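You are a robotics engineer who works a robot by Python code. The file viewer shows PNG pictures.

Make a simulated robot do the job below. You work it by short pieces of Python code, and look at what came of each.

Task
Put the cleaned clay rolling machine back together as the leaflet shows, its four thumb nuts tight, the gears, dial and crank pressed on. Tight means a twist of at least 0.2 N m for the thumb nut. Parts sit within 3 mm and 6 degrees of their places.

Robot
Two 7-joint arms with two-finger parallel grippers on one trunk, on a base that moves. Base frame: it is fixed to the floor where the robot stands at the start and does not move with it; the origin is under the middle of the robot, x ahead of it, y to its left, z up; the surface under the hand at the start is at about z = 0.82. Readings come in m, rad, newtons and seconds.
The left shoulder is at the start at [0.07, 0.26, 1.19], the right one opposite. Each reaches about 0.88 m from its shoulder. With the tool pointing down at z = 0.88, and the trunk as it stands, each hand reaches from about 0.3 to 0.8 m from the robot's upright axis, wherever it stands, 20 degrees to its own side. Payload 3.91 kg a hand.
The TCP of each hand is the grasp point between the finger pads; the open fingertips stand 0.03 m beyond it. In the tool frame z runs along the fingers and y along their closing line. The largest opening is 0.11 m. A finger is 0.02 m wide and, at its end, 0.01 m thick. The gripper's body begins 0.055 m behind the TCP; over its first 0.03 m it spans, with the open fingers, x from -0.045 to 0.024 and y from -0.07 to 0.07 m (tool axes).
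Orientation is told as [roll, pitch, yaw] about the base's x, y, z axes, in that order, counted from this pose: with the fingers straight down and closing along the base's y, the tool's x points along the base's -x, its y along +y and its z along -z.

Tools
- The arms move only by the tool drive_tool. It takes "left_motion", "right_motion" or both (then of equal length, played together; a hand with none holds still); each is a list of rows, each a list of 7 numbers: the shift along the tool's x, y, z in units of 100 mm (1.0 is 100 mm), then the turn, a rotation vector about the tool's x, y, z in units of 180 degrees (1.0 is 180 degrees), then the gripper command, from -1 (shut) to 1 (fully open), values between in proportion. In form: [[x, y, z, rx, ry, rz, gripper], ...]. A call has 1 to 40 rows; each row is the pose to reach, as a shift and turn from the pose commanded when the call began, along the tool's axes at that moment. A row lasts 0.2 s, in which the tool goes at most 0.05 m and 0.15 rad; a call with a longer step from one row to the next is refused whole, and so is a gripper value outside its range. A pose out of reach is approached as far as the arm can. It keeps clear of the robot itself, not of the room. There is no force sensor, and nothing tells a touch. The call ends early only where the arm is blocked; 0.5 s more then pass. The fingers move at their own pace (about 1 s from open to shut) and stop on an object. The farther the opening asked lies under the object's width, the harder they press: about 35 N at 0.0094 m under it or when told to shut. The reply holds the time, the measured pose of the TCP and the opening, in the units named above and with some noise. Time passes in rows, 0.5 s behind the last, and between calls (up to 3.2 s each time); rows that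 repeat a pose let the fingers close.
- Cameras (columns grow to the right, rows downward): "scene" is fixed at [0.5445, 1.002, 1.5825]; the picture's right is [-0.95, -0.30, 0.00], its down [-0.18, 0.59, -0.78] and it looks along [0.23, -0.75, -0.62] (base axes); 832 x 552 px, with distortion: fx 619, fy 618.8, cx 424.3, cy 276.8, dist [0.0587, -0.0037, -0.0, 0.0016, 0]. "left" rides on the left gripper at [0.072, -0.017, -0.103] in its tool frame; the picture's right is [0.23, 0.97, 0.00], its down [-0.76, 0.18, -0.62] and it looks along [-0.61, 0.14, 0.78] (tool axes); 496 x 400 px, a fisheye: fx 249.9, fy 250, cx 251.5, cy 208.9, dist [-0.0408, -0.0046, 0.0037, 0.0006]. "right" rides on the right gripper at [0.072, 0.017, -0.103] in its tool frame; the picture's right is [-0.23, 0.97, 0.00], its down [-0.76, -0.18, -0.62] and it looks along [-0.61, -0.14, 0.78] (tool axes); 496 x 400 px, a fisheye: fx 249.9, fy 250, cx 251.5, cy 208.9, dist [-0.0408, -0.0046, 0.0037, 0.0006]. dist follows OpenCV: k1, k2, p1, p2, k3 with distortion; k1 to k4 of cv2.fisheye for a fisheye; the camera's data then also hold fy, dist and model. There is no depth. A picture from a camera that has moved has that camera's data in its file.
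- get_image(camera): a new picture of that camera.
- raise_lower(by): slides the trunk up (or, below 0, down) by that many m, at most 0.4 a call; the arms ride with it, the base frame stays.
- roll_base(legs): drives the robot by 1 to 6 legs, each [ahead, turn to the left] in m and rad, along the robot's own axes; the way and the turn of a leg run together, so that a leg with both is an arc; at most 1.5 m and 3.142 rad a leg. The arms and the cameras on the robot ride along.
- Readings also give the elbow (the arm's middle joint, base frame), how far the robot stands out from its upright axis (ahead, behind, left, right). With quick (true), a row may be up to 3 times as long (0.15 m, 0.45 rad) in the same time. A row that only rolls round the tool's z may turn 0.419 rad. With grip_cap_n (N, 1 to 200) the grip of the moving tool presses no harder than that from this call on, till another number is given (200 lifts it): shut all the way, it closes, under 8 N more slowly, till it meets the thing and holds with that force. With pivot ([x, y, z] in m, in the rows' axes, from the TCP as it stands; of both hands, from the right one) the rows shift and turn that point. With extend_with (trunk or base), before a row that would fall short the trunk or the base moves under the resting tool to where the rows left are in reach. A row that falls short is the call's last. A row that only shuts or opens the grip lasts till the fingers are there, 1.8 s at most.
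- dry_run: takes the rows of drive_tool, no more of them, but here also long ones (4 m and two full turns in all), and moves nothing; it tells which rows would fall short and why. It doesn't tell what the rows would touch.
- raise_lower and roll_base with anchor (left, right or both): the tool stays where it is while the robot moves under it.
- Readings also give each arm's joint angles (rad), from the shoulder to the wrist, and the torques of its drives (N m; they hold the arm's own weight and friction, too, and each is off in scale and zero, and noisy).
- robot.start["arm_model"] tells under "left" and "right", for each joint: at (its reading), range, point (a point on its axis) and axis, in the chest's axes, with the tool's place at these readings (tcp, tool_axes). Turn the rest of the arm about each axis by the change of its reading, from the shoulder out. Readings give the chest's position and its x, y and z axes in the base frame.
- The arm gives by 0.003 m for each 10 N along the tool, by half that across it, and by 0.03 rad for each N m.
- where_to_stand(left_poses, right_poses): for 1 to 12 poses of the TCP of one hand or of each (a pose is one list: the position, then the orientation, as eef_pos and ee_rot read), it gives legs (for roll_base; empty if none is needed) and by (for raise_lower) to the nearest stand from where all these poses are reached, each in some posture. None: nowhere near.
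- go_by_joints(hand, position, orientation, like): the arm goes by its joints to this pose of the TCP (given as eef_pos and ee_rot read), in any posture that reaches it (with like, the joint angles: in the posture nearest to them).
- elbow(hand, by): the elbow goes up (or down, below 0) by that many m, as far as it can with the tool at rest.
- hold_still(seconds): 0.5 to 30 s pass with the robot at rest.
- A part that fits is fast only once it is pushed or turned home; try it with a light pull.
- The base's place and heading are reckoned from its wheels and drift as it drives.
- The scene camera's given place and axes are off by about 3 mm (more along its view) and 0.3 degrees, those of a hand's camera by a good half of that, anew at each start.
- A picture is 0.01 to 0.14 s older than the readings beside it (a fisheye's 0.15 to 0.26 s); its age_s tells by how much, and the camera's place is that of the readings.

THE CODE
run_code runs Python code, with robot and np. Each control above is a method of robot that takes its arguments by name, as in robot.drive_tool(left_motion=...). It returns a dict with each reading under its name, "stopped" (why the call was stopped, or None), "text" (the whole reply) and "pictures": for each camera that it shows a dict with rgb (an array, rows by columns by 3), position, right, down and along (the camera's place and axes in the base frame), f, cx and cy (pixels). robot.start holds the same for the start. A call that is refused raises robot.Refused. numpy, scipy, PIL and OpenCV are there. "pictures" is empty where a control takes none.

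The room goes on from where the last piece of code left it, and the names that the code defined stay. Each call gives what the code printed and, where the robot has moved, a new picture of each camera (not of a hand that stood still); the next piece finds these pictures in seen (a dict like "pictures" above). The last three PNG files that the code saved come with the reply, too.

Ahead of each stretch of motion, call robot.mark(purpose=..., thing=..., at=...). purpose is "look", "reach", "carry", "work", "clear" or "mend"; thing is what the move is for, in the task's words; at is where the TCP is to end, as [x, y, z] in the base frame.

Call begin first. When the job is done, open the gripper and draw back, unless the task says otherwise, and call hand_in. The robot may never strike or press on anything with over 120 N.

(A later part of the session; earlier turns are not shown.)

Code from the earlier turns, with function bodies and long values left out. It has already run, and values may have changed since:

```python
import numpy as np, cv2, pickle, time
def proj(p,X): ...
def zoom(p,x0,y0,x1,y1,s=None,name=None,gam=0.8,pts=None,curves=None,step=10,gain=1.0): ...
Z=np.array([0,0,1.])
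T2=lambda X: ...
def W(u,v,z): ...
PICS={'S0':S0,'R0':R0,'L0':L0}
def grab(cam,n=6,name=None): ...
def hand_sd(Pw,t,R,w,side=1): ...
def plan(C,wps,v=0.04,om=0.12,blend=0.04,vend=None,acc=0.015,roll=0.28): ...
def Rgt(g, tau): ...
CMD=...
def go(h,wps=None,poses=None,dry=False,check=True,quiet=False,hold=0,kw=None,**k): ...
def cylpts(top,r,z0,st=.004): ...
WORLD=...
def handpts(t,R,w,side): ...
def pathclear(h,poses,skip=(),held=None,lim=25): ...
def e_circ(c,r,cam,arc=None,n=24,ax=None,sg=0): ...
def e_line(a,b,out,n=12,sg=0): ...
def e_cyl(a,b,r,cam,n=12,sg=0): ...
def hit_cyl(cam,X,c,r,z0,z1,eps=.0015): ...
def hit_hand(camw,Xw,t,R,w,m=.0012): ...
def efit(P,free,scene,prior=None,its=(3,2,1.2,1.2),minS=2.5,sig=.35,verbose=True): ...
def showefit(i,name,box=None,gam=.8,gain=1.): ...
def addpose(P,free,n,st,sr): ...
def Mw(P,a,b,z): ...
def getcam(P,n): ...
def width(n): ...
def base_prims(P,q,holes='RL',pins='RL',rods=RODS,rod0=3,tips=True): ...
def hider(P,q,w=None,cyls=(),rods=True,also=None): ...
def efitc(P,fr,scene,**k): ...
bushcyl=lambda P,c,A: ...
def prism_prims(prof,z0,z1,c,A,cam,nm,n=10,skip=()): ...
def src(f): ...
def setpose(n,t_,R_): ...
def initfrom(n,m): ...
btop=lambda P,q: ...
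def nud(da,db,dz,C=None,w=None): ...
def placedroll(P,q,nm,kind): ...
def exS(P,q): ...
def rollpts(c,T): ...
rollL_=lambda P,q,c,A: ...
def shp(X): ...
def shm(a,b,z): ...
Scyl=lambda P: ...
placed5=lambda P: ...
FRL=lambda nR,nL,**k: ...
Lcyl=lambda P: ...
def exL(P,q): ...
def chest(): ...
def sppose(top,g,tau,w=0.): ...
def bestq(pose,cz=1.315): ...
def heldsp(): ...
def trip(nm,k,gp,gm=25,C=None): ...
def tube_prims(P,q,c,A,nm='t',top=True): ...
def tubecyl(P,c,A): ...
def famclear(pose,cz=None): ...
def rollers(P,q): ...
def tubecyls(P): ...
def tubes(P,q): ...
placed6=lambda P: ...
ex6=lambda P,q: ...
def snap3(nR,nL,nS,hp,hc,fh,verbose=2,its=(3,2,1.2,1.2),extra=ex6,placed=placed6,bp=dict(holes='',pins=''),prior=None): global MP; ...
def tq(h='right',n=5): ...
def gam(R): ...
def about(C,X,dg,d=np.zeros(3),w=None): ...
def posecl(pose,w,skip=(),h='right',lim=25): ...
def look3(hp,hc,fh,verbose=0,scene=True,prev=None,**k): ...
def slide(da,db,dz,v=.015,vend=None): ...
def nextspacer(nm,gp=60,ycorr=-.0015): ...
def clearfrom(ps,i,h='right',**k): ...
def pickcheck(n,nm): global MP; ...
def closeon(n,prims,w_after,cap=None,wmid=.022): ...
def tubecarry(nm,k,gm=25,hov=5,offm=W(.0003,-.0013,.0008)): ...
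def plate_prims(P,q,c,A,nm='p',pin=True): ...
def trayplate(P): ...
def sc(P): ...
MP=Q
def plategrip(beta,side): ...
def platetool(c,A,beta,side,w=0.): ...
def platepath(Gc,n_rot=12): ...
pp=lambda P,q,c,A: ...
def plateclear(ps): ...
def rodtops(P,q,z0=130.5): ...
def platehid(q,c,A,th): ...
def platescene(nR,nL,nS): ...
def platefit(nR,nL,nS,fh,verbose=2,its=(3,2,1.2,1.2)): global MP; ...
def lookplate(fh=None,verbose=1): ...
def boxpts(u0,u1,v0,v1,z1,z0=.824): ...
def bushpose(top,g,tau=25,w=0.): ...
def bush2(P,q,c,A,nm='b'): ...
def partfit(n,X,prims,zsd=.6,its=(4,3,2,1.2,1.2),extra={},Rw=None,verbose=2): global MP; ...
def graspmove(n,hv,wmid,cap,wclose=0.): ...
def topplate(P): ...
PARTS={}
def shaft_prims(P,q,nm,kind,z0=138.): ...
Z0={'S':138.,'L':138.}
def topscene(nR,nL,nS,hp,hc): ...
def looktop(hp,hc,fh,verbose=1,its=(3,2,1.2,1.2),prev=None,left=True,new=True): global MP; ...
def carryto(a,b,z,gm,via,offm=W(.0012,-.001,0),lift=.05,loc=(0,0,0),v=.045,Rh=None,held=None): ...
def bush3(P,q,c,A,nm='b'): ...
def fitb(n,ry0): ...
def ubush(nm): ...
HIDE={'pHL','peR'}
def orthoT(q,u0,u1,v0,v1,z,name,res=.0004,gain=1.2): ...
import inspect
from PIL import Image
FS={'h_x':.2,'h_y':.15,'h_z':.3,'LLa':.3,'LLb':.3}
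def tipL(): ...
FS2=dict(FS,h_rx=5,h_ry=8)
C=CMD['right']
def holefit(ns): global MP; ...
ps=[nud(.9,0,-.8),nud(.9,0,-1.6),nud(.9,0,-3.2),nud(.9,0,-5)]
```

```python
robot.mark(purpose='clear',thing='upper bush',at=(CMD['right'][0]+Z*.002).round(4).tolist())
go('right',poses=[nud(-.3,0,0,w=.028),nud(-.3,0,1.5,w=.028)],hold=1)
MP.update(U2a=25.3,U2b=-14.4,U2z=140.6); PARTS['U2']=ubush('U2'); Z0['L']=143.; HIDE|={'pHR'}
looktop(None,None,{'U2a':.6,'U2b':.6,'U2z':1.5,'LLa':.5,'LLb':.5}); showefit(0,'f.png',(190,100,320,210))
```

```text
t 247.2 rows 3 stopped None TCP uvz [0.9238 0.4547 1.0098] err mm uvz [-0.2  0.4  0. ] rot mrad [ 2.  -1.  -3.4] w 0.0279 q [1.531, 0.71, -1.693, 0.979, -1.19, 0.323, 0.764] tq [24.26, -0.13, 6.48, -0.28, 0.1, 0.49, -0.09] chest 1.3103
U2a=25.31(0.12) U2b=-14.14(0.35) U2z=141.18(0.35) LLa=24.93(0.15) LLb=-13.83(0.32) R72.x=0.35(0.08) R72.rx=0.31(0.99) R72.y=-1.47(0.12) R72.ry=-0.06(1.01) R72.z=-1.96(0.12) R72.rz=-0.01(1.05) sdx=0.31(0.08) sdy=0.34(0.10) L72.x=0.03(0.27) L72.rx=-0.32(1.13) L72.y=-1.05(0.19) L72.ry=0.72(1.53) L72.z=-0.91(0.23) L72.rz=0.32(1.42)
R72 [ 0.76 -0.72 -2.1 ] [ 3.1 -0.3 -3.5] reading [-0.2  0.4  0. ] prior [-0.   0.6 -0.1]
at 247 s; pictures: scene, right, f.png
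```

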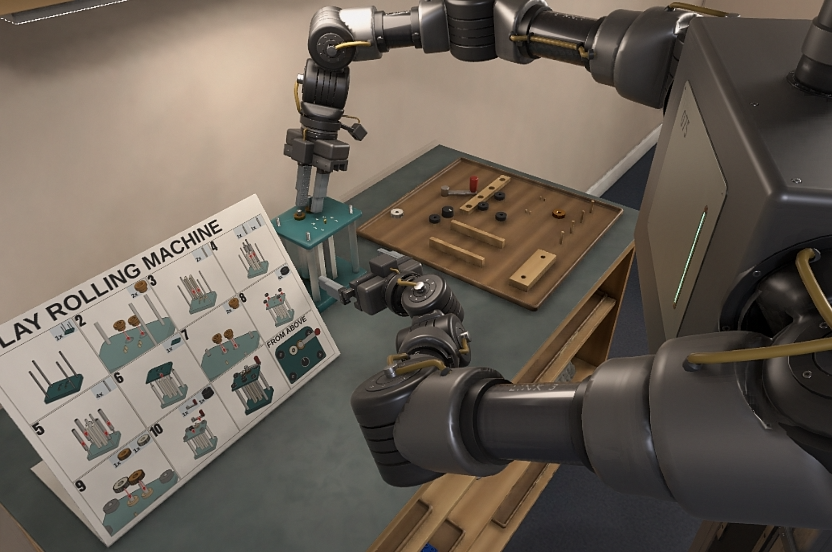

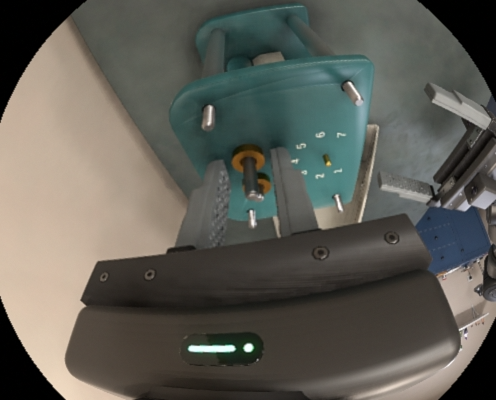

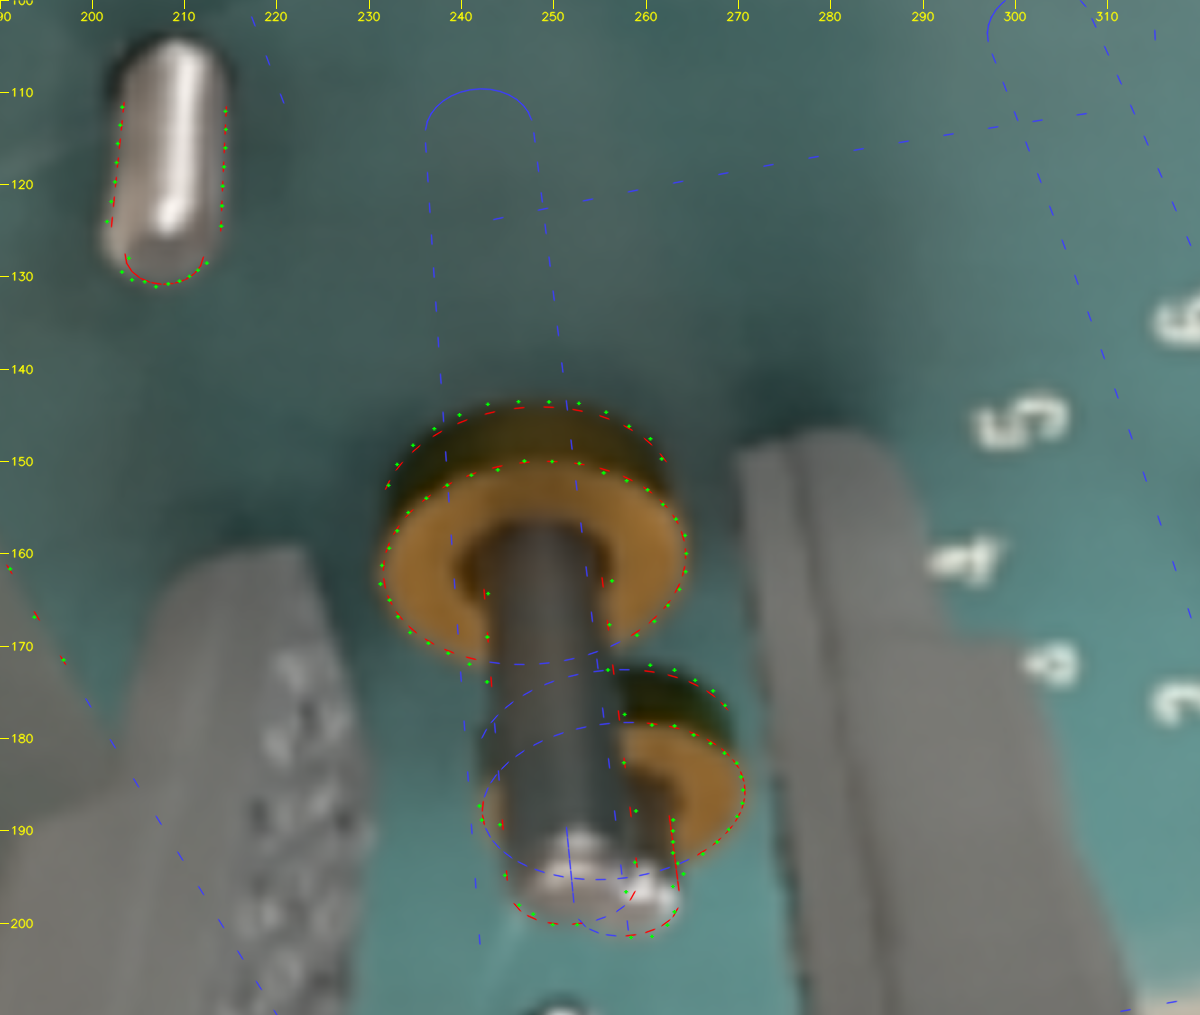

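```python
for nm,(a,b) in {'NR':(-37,-54),'FR':(37,-54),'NL':(-37,54),'FL':(37,54)}.items():
    p=Mw(MP,a,b,186.5); print(nm,T2(p)); famclear((p,Rgt(90,0),.03))
print(robot.start['arm_model']['right'][6] if isinstance(robot.start['arm_model']['right'],list) else robot.start['arm_model']['right'])
q=grab('left',4); Image.fromarray(q['rgb']).resize((992,800),Image.LANCZOS).save('l.png')
q=grab('scene',8); zoom(q,0,0,200,110,name='s.png')
```

```text
NR [0.862  0.4209 1.0241]
[ 1.98  0.58 -2.57  1.48 -0.83  0.4   1.32] 60 5 [0.831 0.428 1.285]
[ 1.96  0.59 -2.52  1.47 -0.88  0.39  1.3 ] 61 5 [0.832 0.429 1.286]
[ 1.88  0.66 -2.3   1.43 -1.07  0.31  1.2 ] 57 1 [0.839 0.429 1.288]
[ 1.64  0.74 -1.79  1.34 -1.42  0.09  1.04] 49 1 [0.855 0.424 1.291]
[ 1.62  0.74 -1.74  1.33 -1.44  0.07  1.03] 48 1 [0.856 0.423 1.291]
[ 1.6   0.74 -1.71  1.33 -1.46  0.05  1.03] 48 1 [0.857 0.423 1.292]
[ 1.6   0.74 -1.7   1.32 -1.47  0.05  1.02] 48 1 [0.857 0.423 1.292]
FR [0.936  0.4199 1.0241]
[ 1.84  0.47 -2.57  1.02 -0.88  0.63  1.1 ] 48 5 [0.894 0.44  1.277]
[ 1.81  0.48 -2.48  0.99 -0.97  0.59  1.04] 48 5 [0.897 0.442 1.278]
[ 1.75  0.51 -2.29  0.91 -1.14  0.5   0.9 ] 44 1 [0.905 0.443 1.282]
[ 1.64  0.52 -1.96  0.77 -1.37  0.29  0.7 ] 34 1 [0.92  0.437 1.288]
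[ 1.61  0.52 -1.85  0.72 -1.42  0.22  0.65] 31 1 [0.924 0.433 1.29 ]
[ 1.59  0.52 -1.77  0.69 -1.46  0.16  0.61] 29 1 [0.928 0.43  1.291]
[ 1.59  0.52 -1.76  0.68 -1.47  0.15  0.61] 29 1 [0.928 0.429 1.291]
NL [0.8635 0.5289 1.0241]
[ 1.92  0.32 -2.57  1.32 -0.77  0.52  1.49] 68 5 [0.824 0.532 1.281]
[ 1.92  0.32 -2.57  1.32 -0.77  0.52  1.49] 68 5 [0.824 0.532 1.281]
[ 1.84  0.39 -2.33  1.27 -1.    0.42  1.35] 64 1 [0.831 0.536 1.285]
[ 1.69  0.46 -1.94  1.17 -1.31  0.22  1.16] 53 1 [0.846 0.536 1.29 ]
[ 1.62  0.47 -1.77  1.12 -1.43  0.11  1.1 ] 50 1 [0.854 0.533 1.291]
[ 1.59  0.47 -1.71  1.11 -1.46  0.08  1.08] 49 1 [0.857 0.532 1.291]
[ 1.59  0.47 -1.71  1.1  -1.47  0.07  1.08] 48 1 [0.857 0.531 1.291]
FL [0.9375 0.5278 1.0241]
[ 1.74  0.22 -2.57  0.77 -0.91  0.77  1.17] 62 1 [0.886 0.549 1.27 ]
[ 1.73  0.22 -2.52  0.73 -0.97  0.76  1.12] 60 1 [0.888 0.551 1.27 ]
[ 1.64  0.18 -2.33  0.48 -1.24  0.68  0.84] 53 1 [0.9   0.561 1.274]
[ 1.6   0.14 -2.32  0.36 -1.29  0.7   0.75] 54 1 [0.902 0.564 1.273]
[ 1.6   0.14 -2.32  0.36 -1.29  0.7   0.75] 54 1 [0.902 0.564 1.273]
[ 1.6   0.14 -2.32  0.36 -1.29  0.7   0.75] 54 1 [0.902 0.564 1.273]
[ 1.61  0.15 -2.32  0.38 -1.28  0.69  0.77] 53 1 [0.902 0.564 1.274]
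{'at': [2.17171, 0.52203, -2.03488, 1.52786, -1.45997, 0.51749, 2.48378], 'range': [[-1.15192, 2.96706], [-0.40143, 2.56563], [-2.56563, 2.56563], [0.03491, 2.51327], [-1.46608, 1.46608], [-2.00713, 2.00713], [-3.00197, 3.00197]], 'point': [[0.0698, -0.1877, 0.0001], [0.0698, -0.26, 0.0001], [0.1509, -0.3166, 0.0558], [0.3595, -0.4246, 0.182], [0.5319, -0.2664, 0.1751], [0.5623, -0.2898, 0.1077], [0.5623, -0.2898, 0.0527]], 'axis': [[0.0, -1.0, 0.0001], [0.5655, -0.0001, -0.8247], [0.7149, -0.4985, 0.4903], [-0.3217, 0.3881, 0.8637], [0.6876, -0.5313, 0.4949], [0.6114, 0.7913, 0.0002], [0.0003, 0.0, -1.0]], 'slides': [False, False, False, False, False, False, False], 'tcp': [0.5623, -0.2898, -0.0823], 'tool_axes': [[-1.0, 0.0, -0.0003], [0.0, 1.0, 0.0], [0.0003, 0.0, -1.0]]}
at 247 s; pictures: l.png, s.png
```

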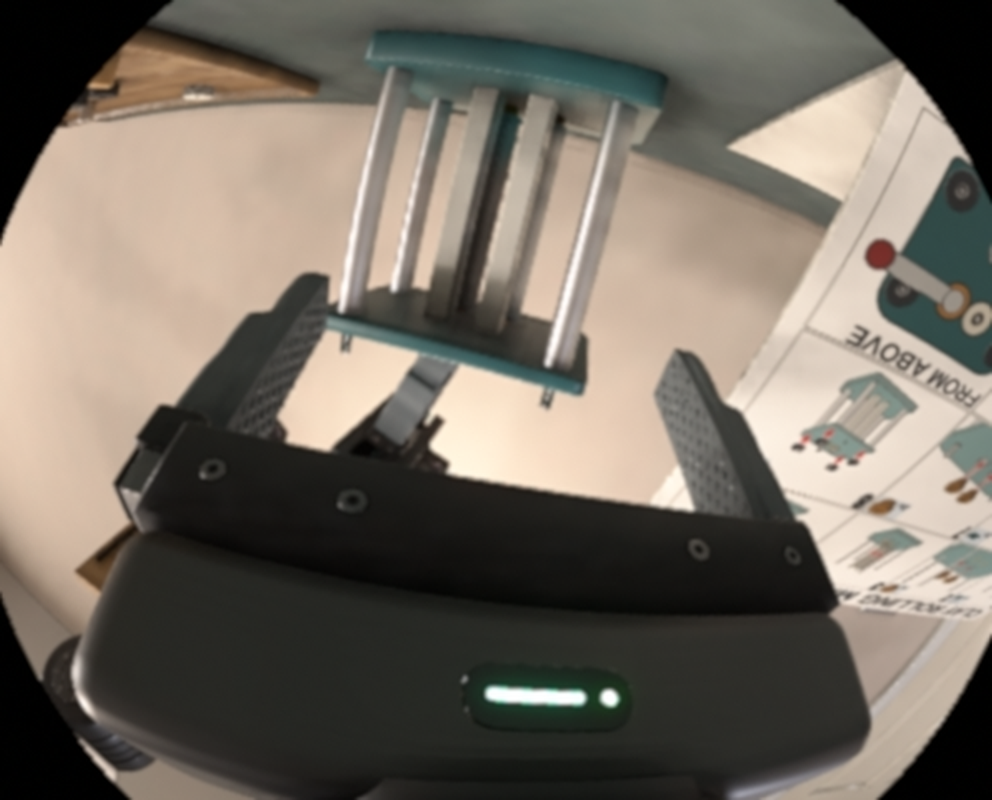

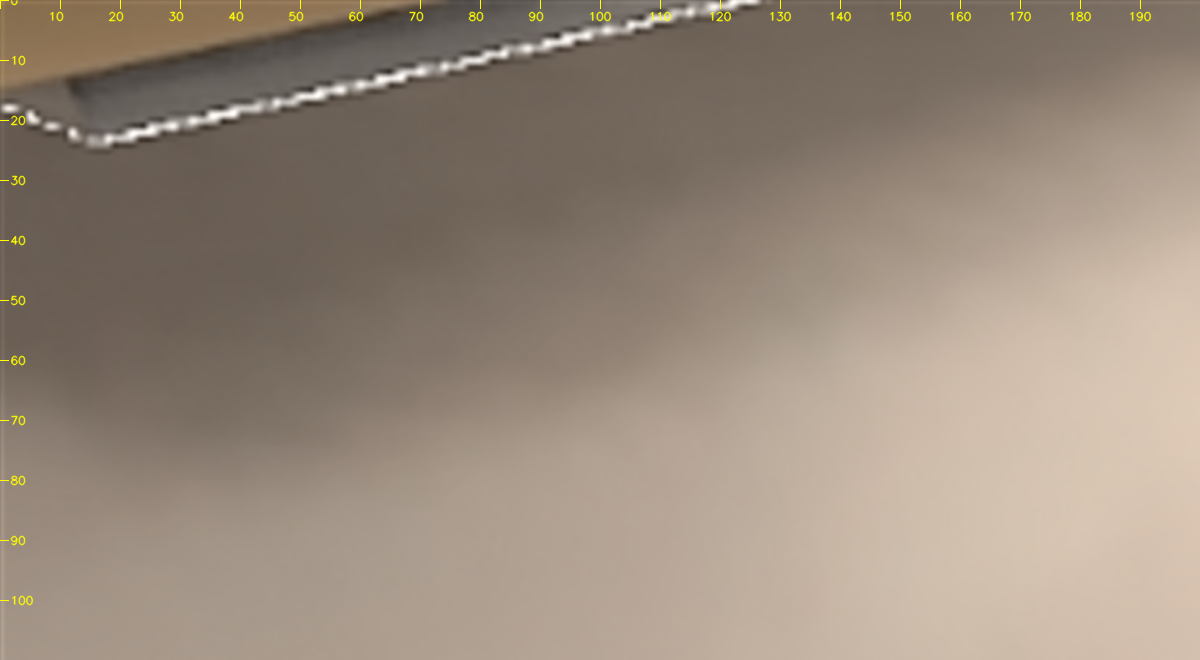

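```python
cU=Mw(MP,25.3,-14.2,140.6); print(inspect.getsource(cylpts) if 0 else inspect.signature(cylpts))
WORLD['U2']=WORLD['U1']+(cU-Mw(MP,MP['U1a'],MP['U1b'],MP['U1z']))
RODS={'NR':(-37,-54),'FR':(37,-54),'NL':(-37,54),'FL':(37,54)}
for nm,(a,b) in RODS.items():
  for z in (186.5,171):
    p=Mw(MP,a,b,z); print(nm,z)
    for g in range(0,360,30): print('  ',g,posecl((p,Rgt(g,0)),.032,skip=(nm,'T'+nm,'top'),lim=16))
L=T2(WORLD['leaflet']) if WORLD['leaflet'].ndim==1 else np.array([T2(x) for x in WORLD['leaflet']]); print(L.min(0),L.max(0))
```

```text
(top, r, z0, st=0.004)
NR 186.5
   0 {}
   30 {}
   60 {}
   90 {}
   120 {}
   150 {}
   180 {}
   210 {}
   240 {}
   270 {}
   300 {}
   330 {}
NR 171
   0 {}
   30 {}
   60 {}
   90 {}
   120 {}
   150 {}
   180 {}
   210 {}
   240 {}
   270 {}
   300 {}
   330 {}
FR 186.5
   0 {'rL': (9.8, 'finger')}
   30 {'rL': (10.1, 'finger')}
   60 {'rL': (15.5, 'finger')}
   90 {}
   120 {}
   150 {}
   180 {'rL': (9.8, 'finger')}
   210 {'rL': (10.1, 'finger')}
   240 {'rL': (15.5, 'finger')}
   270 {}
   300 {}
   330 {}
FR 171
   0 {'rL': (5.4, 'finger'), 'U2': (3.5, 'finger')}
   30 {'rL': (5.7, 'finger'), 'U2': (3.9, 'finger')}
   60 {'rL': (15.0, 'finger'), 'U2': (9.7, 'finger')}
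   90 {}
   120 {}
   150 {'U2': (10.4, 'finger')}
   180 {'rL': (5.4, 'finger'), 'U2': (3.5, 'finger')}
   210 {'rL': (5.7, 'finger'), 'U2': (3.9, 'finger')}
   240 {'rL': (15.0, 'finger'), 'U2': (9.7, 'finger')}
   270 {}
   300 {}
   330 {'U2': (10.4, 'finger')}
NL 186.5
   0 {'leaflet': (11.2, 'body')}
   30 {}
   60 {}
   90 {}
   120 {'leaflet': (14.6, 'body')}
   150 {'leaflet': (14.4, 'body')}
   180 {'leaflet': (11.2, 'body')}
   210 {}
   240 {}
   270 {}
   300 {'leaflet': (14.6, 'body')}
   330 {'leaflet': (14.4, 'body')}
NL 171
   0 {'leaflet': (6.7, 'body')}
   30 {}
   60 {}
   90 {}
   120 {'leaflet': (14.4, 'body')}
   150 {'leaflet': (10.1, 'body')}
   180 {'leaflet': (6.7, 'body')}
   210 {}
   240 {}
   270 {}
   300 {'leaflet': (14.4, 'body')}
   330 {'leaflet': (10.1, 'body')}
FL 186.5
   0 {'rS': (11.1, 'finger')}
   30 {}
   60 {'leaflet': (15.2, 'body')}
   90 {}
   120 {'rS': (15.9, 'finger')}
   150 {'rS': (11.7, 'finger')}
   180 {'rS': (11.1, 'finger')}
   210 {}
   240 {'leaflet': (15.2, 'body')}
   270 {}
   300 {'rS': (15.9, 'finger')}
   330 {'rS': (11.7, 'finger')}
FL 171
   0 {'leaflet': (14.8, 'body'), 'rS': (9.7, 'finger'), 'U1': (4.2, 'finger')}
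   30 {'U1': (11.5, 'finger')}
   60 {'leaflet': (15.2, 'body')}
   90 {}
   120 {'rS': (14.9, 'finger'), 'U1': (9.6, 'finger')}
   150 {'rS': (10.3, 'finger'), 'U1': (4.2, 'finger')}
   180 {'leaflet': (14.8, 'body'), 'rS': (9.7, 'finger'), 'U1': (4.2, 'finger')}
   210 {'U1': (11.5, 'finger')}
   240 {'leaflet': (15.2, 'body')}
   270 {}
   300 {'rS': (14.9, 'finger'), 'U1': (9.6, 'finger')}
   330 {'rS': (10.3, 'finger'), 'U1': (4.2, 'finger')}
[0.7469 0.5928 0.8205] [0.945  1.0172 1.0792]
at 247 s; pictures: none, as the robot has not moved
```

```python
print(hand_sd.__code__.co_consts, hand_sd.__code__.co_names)
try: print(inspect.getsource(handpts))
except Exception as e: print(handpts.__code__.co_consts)
g=np.stack(np.meshgrid(np.arange(-.07,.11,.001),np.arange(-.09,.09,.001),np.arange(-.2,.04,.002),indexing='ij'),-1).reshape(-1,3)
D=hand_sd(g,np.zeros(3),np.eye(3),.032,1)
for k,v in D.items():
    P=g[v<=0]; print(k,P.min(0),P.max(0),np.hypot(P[:,0],P[:,1]).max())
for z in np.arange(-.05,-.13,-.006):
    m=(np.abs(g[:,2]-z)<.0011)&(np.min([v for v in D.values()],0)<=0); P=g[m]; print(round(z,3),P.min(0)[:2],P.max(0)[:2],round(np.hypot(P[:,0],P[:,1]).max(),4))
q=getcam(MP,'S72'); t_,R_=getcam(MP,'R72')['T']
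def boxedges(lo,hi):
    out=[]
    for ax in range(3):
        o=[i for i in range(3) if i!=ax]
        for s in (0,1):
            for t in (0,1):
                a=np.zeros(3); a[o[0]]=(lo,hi)[s][o[0]]; a[o[1]]=(lo,hi)[t][o[1]]; b=a.copy(); a[ax]=lo[ax]; b[ax]=hi[ax]; out.append(np.linspace(a,b,12))
    return out
P=g[D['body']<=0]; cur=[proj(q,e@R_.T+t_) for e in boxedges(P.min(0),P.max(0))]
zoom(q,260,100,380,230,name='s.png',curves=cur,gain=1.5); zoom(q,260,100,380,230,name='s2.png',gain=1.8)
```

```text
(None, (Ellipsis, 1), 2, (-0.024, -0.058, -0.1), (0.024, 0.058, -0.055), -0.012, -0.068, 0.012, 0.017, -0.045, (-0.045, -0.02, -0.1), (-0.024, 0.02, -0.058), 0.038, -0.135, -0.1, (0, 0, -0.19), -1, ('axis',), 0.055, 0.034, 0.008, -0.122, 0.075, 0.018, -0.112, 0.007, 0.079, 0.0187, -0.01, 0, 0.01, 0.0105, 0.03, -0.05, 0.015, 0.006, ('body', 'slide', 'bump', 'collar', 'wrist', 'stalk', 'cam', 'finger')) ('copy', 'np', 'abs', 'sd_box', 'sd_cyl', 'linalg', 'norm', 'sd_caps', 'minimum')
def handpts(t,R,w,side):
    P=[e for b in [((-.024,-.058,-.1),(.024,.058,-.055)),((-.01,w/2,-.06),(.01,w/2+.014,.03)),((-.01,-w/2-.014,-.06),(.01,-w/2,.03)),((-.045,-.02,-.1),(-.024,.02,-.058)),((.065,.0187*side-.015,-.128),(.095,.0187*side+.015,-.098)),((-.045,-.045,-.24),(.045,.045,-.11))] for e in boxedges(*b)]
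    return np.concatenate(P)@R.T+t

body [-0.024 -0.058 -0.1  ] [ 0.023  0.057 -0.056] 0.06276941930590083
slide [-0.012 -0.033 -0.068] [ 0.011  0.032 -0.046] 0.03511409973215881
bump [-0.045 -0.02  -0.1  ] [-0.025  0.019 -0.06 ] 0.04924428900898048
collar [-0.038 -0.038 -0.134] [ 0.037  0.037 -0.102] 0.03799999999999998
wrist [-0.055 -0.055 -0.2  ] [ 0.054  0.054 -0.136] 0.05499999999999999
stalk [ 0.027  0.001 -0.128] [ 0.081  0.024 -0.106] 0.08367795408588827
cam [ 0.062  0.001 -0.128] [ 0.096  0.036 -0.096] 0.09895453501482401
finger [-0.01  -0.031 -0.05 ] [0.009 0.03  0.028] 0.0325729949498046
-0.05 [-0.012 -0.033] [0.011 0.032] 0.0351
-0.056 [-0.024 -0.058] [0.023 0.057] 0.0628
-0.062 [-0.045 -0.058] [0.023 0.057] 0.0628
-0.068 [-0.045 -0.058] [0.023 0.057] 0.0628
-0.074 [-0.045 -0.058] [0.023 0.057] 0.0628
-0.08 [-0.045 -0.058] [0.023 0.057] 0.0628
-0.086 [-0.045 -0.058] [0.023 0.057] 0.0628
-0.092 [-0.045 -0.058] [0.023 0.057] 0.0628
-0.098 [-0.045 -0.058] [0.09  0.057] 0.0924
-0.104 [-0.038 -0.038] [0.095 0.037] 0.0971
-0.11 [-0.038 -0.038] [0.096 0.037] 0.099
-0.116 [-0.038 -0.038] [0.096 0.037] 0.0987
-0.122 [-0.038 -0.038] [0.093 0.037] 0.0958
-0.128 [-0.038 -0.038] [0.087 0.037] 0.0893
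at 247 s; pictures: s.png, s2.png
```

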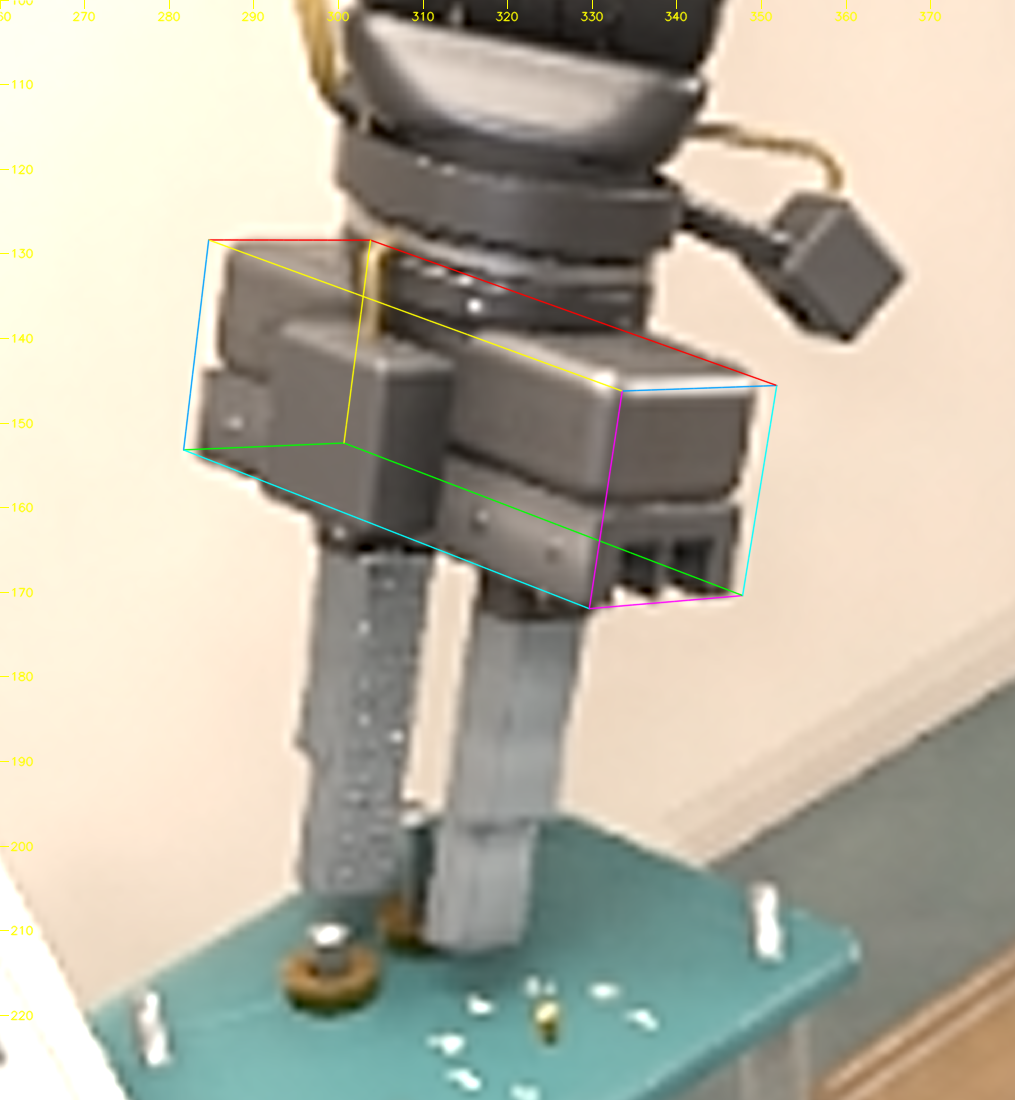

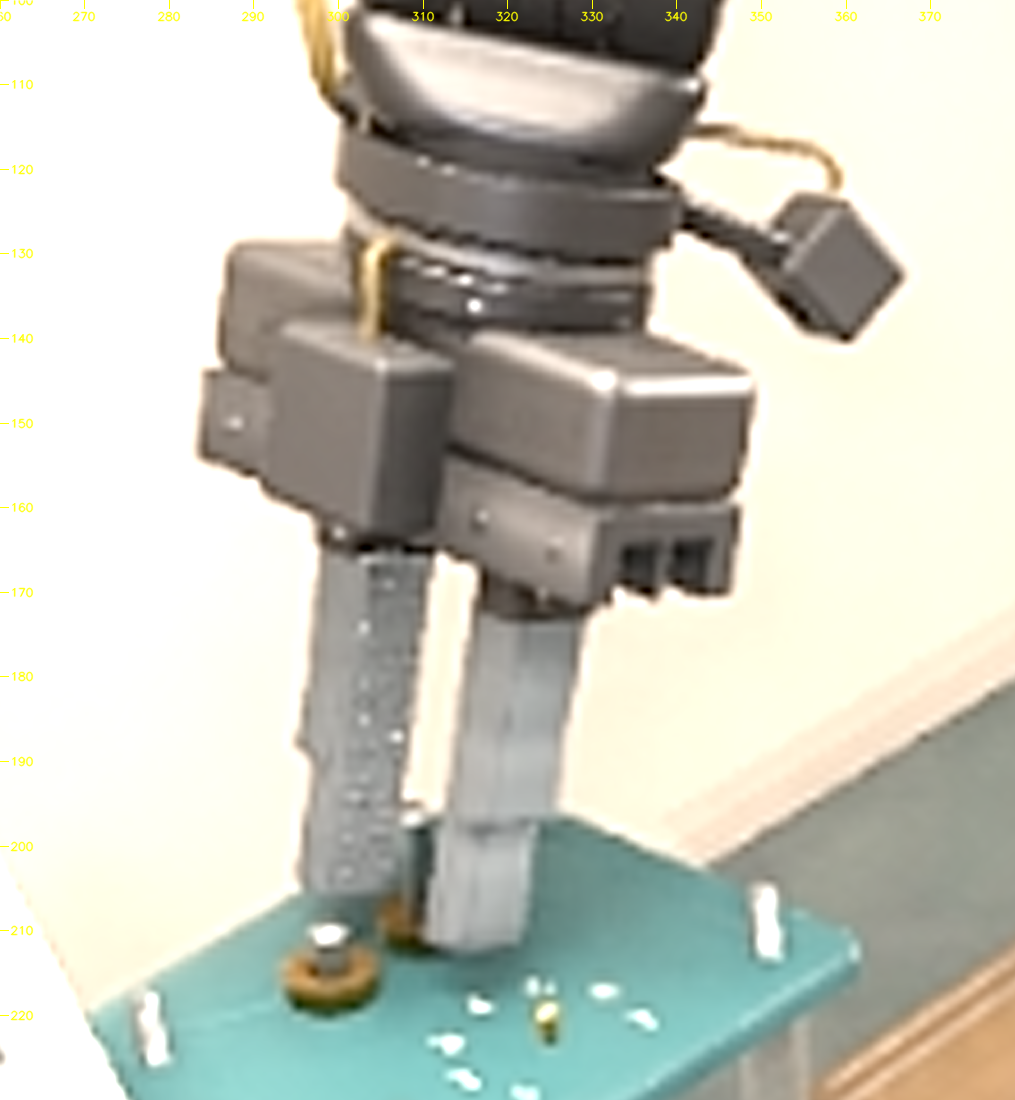

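```python
print(list(PICS.keys())[-60:])
q=getcam(MP,'P9c'); zoom(q,335,95,485,215,name='a.png',gain=1.8,gam=.7)
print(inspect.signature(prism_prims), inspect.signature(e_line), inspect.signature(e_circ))
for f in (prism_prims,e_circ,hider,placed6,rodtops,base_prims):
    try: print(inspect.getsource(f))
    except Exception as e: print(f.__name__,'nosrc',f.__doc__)
```

```text
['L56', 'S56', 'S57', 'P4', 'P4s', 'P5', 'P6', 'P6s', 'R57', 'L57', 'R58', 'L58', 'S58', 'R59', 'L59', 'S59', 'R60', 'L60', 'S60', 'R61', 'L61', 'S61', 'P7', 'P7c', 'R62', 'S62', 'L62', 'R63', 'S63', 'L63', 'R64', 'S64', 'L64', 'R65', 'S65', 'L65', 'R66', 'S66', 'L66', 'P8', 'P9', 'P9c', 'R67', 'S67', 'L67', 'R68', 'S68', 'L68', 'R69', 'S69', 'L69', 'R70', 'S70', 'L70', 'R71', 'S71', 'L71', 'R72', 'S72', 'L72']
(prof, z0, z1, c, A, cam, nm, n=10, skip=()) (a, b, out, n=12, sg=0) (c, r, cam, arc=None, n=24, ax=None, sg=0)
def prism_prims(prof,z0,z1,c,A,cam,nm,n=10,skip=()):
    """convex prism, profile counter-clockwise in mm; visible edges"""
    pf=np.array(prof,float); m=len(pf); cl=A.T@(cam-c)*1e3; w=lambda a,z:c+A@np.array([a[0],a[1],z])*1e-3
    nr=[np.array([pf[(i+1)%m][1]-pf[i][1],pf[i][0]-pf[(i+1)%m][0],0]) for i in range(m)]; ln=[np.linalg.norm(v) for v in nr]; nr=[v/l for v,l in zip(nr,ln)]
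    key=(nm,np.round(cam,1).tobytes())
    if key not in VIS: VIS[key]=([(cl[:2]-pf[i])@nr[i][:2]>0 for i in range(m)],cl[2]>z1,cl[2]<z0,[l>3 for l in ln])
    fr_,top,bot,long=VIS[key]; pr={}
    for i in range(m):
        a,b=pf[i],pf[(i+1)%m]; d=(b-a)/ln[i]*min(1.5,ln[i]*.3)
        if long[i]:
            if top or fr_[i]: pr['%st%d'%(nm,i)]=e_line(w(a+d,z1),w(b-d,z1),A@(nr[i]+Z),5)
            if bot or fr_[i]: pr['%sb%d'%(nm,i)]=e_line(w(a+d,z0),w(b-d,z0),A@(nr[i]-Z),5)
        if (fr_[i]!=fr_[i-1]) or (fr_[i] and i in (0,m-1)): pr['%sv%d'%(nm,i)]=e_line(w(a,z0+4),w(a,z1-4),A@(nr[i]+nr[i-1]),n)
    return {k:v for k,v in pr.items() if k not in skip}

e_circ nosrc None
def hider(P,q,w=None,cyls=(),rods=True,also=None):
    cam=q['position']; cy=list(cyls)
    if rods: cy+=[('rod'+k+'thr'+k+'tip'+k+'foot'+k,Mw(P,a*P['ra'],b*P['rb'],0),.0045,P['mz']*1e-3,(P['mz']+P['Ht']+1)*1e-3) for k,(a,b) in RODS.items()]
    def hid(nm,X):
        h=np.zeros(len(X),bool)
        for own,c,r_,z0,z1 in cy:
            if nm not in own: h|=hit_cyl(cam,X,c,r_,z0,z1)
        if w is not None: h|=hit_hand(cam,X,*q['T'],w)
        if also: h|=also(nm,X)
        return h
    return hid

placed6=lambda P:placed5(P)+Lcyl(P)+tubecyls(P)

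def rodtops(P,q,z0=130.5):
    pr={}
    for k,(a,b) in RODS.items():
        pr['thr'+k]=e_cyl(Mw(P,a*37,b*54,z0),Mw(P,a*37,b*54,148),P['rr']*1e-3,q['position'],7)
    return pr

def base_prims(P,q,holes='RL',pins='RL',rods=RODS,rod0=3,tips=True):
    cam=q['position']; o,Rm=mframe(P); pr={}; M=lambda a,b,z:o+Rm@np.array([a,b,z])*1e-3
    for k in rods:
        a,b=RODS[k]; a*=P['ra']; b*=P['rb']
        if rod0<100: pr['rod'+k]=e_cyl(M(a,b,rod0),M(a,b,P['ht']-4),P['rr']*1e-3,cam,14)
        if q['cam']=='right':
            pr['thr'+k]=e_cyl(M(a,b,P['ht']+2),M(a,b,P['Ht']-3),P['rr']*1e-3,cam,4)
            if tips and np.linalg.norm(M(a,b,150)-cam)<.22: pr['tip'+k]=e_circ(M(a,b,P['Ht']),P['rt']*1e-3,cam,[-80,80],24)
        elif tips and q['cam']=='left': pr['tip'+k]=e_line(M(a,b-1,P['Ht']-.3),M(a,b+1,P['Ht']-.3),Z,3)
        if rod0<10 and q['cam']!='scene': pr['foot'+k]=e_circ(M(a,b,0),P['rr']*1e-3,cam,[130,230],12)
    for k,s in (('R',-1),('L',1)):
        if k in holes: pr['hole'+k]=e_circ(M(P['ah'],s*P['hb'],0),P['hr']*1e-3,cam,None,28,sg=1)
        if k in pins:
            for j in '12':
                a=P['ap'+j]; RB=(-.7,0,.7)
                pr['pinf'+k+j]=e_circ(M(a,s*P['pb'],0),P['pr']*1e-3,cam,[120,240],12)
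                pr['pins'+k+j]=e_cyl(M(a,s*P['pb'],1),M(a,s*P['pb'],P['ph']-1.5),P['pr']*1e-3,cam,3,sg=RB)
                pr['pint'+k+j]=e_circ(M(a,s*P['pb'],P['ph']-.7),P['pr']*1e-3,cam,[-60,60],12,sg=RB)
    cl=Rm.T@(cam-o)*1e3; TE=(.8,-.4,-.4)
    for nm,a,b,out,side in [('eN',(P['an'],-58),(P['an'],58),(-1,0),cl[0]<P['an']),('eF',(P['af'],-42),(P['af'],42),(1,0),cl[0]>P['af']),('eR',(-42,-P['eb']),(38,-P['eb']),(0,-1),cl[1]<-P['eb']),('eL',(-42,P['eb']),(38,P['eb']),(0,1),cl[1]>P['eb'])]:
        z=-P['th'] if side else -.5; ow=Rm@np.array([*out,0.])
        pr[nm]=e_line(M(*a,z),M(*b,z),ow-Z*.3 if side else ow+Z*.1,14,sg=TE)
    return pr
at 247 s; pictures: a.png
```

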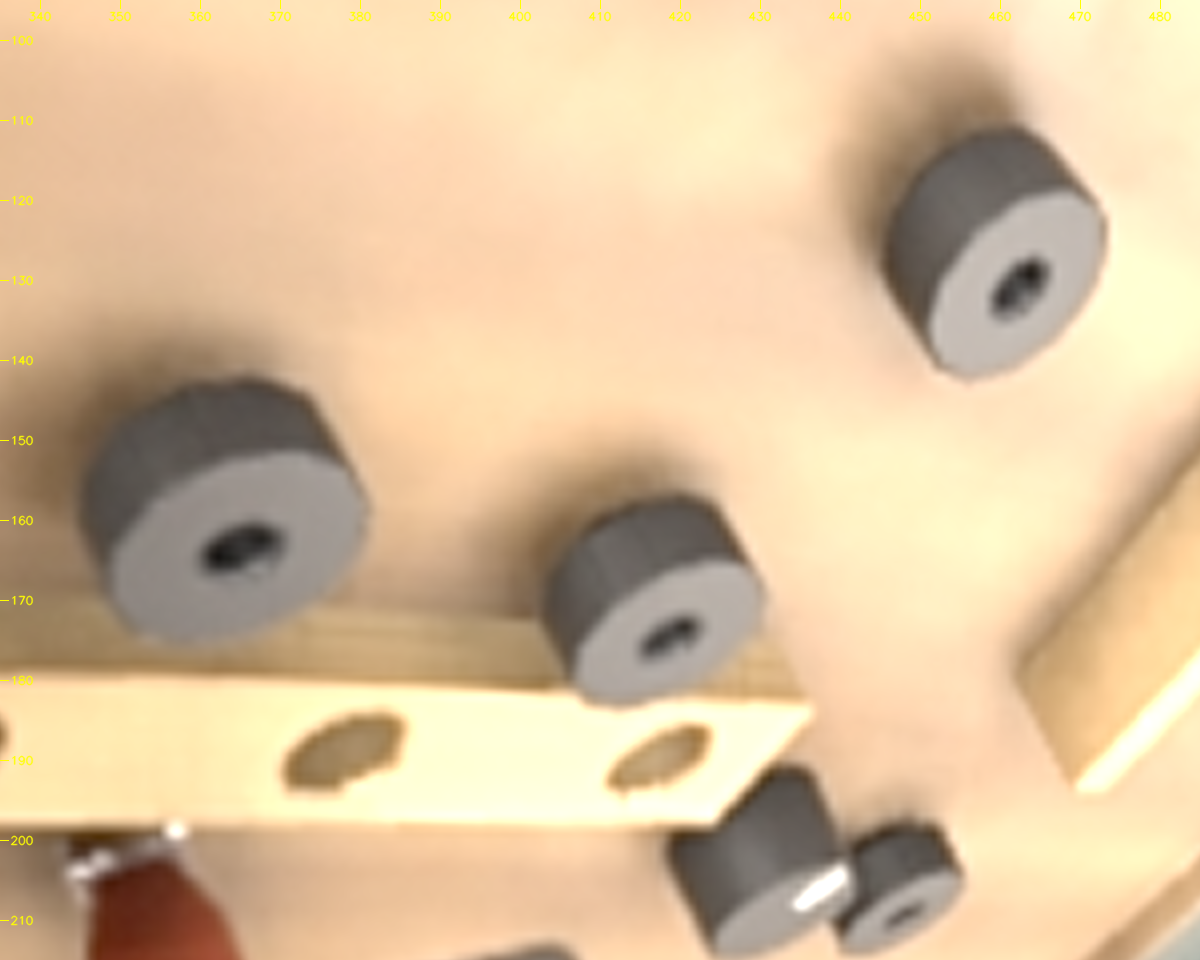

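```python
RODM=dict(RODS); RODS={'NR':(-1,-1),'NL':(-1,1),'FL':(1,1),'FR':(1,-1)}
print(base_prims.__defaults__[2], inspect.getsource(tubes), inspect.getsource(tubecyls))
MP.update(nR=12.,nH=11.5,nr=3.)
def nutp(P,q,c,A,nm='n',hole=True):
    cam=q['position']; z=A[:,2]*1e-3; h=(cam-c)@A[:,2]; pr={}; r=P['nR']*1e-3
    if h>.02:
        pr[nm+'top']=e_circ(c,r,cam,None,48,A); pr[nm+'bot']=e_circ(c-z*P['nH'],r,cam,[100,260],48,A)
        if hole and q['cam']=='right': pr[nm+'hole']=e_circ(c,P['nr']*1e-3,cam,None,16,A)
    else:
        pr[nm+'side']=e_cyl(c-z*2,c-z*(P['nH']-2),r,cam,4); pr[nm+'bot']=e_circ(c-z*P['nH'],r,cam,[-70,70],24,A)
    return pr
print(e_circ(np.zeros(3),.01,np.array([.1,0,.1]),[100,260],8)[0])
NUT={'1':(782,1.9),'2':(789.5,62.9),'3':(734.8,76.4)}
for k,(u,v) in NUT.items(): MP['n%su'%k]=float(u); MP['n%sv'%k]=float(v)
MP['nz']=836.
def sc(P):
    out=[]
    for n in ('P8','P9','P9c'):
        q=getcam(P,n); pr={}
        for k in NUT: pr.update(nutp(P,q,W(P['n%su'%k]*1e-3,P['n%sv'%k]*1e-3,P['nz']*1e-3),np.eye(3),'n'+k))
        out.append((q,pr,lambda nm,Y,q=q,n=n:hit_hand(q['position'],Y,*q['T'],width(n),.002)))
    return out
fr={'n%s%s'%(k,x):4 for k in NUT for x in 'uv'}; fr.update(nz=1,nR=1,nH=1.5,nr=.5)
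for n in ('P8','P9','P9c'): addpose(MP,fr,n,.5,1.5)
MP=efitc(MP,fr,sc,its=(5,4,3,2,1.2,1.2),verbose=2); showefit(2,'f.png',(335,95,485,215),gain=1.5)
```

```text
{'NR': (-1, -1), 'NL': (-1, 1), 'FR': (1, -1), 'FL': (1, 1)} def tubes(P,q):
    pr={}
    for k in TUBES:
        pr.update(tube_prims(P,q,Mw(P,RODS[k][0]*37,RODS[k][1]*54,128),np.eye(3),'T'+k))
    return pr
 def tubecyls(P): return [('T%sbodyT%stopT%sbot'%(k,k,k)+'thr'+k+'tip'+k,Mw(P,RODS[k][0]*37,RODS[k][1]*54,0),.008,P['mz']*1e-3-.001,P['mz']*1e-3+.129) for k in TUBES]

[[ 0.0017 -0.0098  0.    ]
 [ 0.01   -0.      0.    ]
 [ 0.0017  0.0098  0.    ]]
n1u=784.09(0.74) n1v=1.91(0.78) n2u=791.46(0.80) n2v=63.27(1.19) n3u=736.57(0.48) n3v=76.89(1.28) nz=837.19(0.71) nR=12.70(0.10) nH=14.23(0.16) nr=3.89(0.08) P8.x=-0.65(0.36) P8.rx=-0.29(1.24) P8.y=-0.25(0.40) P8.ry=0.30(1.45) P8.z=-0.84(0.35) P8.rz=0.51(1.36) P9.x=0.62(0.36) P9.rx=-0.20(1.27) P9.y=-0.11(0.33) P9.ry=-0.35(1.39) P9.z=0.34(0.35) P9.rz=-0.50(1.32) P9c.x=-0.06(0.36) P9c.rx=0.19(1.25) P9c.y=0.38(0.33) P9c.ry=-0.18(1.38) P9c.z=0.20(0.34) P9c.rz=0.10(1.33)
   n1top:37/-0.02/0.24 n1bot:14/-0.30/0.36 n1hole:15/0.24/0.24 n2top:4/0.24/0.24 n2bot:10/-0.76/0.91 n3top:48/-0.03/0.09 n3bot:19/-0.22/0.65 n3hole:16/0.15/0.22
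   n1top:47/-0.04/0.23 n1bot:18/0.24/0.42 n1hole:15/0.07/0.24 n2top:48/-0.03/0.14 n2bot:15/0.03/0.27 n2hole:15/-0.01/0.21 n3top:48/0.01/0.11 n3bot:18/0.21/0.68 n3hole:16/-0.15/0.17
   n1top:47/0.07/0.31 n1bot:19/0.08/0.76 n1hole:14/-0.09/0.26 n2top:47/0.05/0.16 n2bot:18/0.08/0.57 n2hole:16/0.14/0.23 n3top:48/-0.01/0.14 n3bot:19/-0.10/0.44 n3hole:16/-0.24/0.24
at 247 s; pictures: f.png
```

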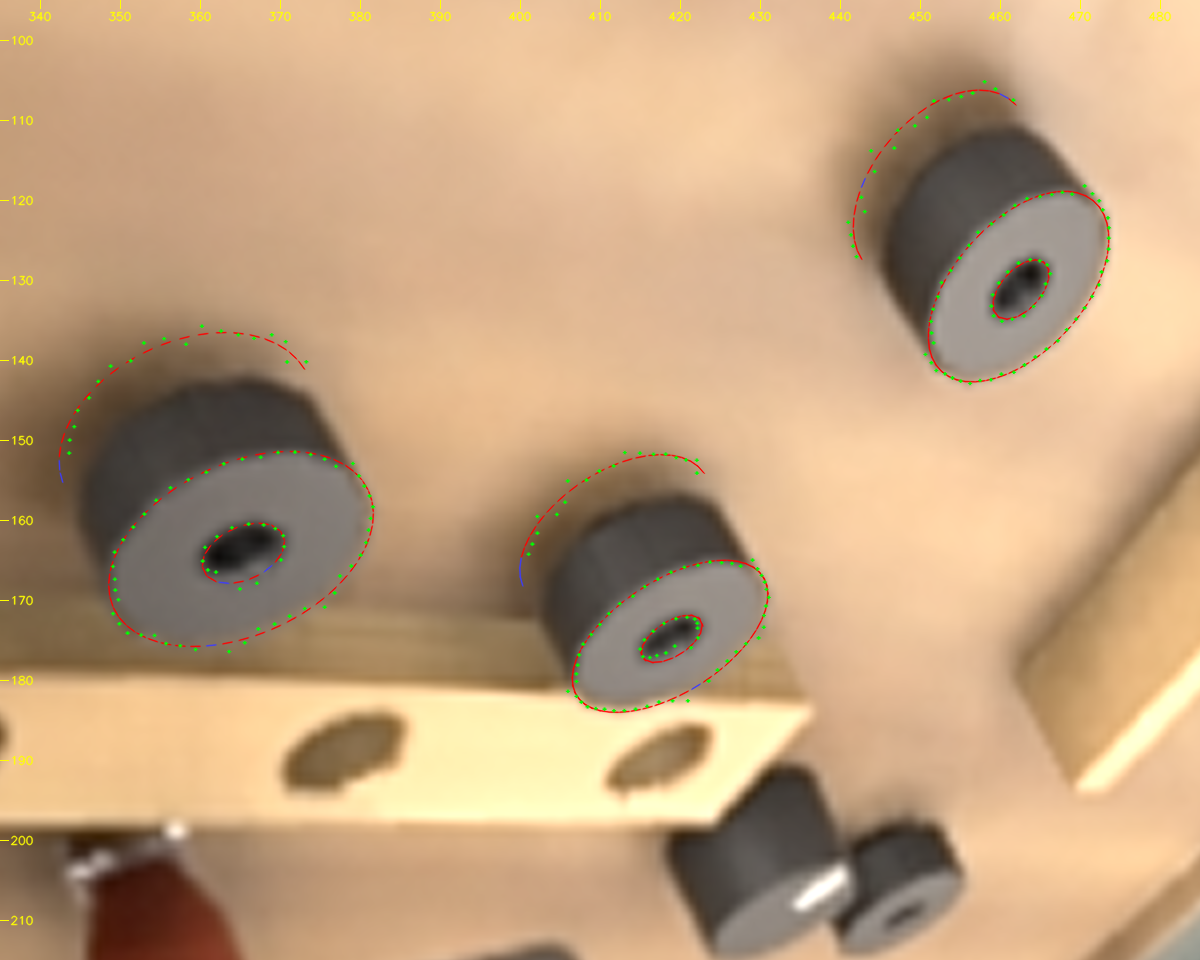

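```python
RODS={'NR':(-1,-1),'NL':(-1,1),'FR':(1,-1),'FL':(1,1)}
MP.update(nH=9.)
fr['nz']=3
MP=efitc(MP,fr,sc,its=(2,2,1.2,1.2),verbose=2); showefit(2,'f.png',(335,95,485,215),gain=1.5)
print([ (k,PICS[k]['cam'],np.round(T2(PICS[k]['position']),3).tolist()) for k in PICS if PICS[k]['cam']=='right' and T2(PICS[k]['position'])[1]<.33])
```

```text
n1u=783.83(0.93) n1v=1.44(0.98) n2u=791.08(1.00) n2v=62.51(1.50) n3u=736.35(0.56) n3v=76.06(1.62) nz=837.75(0.95) nR=12.61(0.12) nH=9.15(0.12) nr=3.93(0.09) P8.x=-0.75(0.36) P8.rx=-0.24(1.22) P8.y=-0.20(0.42) P8.ry=0.44(1.43) P8.z=-0.71(0.36) P8.rz=0.51(1.34) P9.x=0.78(0.35) P9.rx=-0.35(1.26) P9.y=-0.11(0.34) P9.ry=-0.37(1.38) P9.z=0.38(0.35) P9.rz=-0.54(1.31) P9c.x=-0.01(0.35) P9c.rx=0.21(1.24) P9c.y=0.33(0.34) P9c.ry=-0.06(1.38) P9c.z=0.31(0.35) P9c.rz=0.01(1.31)
   n1top:37/0.01/0.14 n1bot:17/0.20/0.22 n1hole:15/0.26/0.26 n2top:4/0.16/0.16 n2bot:21/-0.04/0.36 n3top:48/-0.03/0.10 n3bot:21/0.02/0.16 n3hole:16/0.22/0.24
   n1top:47/-0.07/0.26 n1bot:21/0.05/0.28 n1hole:15/0.08/0.31 n2top:48/-0.07/0.14 n2bot:21/-0.06/0.26 n2hole:15/0.02/0.16 n3top:48/-0.03/0.12 n3bot:21/-0.03/0.18 n3hole:16/-0.07/0.09
   n1top:47/-0.06/0.23 n1bot:21/0.22/0.25 n1hole:14/-0.17/0.28 n2top:47/0.02/0.18 n2bot:21/0.06/0.26 n2hole:16/0.15/0.20 n3top:48/-0.04/0.12 n3bot:21/-0.07/0.12 n3hole:16/-0.19/0.19
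[('R0', 'right', [0.551, -0.099, 1.211]), ('R2', 'right', [0.846, 0.196, 1.016]), ('R3', 'right', [0.847, 0.196, 0.971]), ('R9', 'right', [0.895, 0.03, 0.992]), ('R10', 'right', [0.894, 0.03, 0.952]), ('R15', 'right', [0.773, 0.001, 1.097]), ('R16', 'right', [0.774, 0.003, 1.064]), ('R23', 'right', [0.771, -0.07, 1.066]), ('R24', 'right', [0.771, -0.07, 1.066]), ('R28', 'right', [0.58, 0.056, 1.102]), ('R29', 'right', [0.581, 0.059, 1.075]), ('R30', 'right', [0.581, 0.059, 1.075]), ('R36', 'right', [0.581, 0.14, 1.082]), ('R37', 'right', [0.58, 0.139, 1.085]), ('R42', 'right', [0.503, -0.022, 0.993]), ('R43', 'right', [0.504, -0.024, 0.994]), ('P1', 'right', [0.506, -0.072, 0.992]), ('P1c', 'right', [0.504, -0.073, 0.991]), ('P2', 'right', [0.503, -0.124, 0.992]), ('P2c', 'right', [0.504, -0.124, 0.991]), ('P3', 'right', [0.506, -0.175, 0.991]), ('P3c', 'right', [0.505, -0.175, 0.992]), ('P4', 'right', [0.82, 0.136, 0.979]), ('P5', 'right', [0.821, 0.137, 0.975]), ('P6', 'right', [0.82, 0.136, 0.99]), ('P7', 'right', [0.706, 0.166, 0.945]), ('P7c', 'right', [0.704, 0.166, 0.936]), ('P8', 'right', [0.694, -0.142, 0.946]), ('P9', 'right', [0.678, -0.093, 0.944]), ('P9c', 'right', [0.676, -0.094, 0.937])]
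at 247 s; pictures: f.png
```

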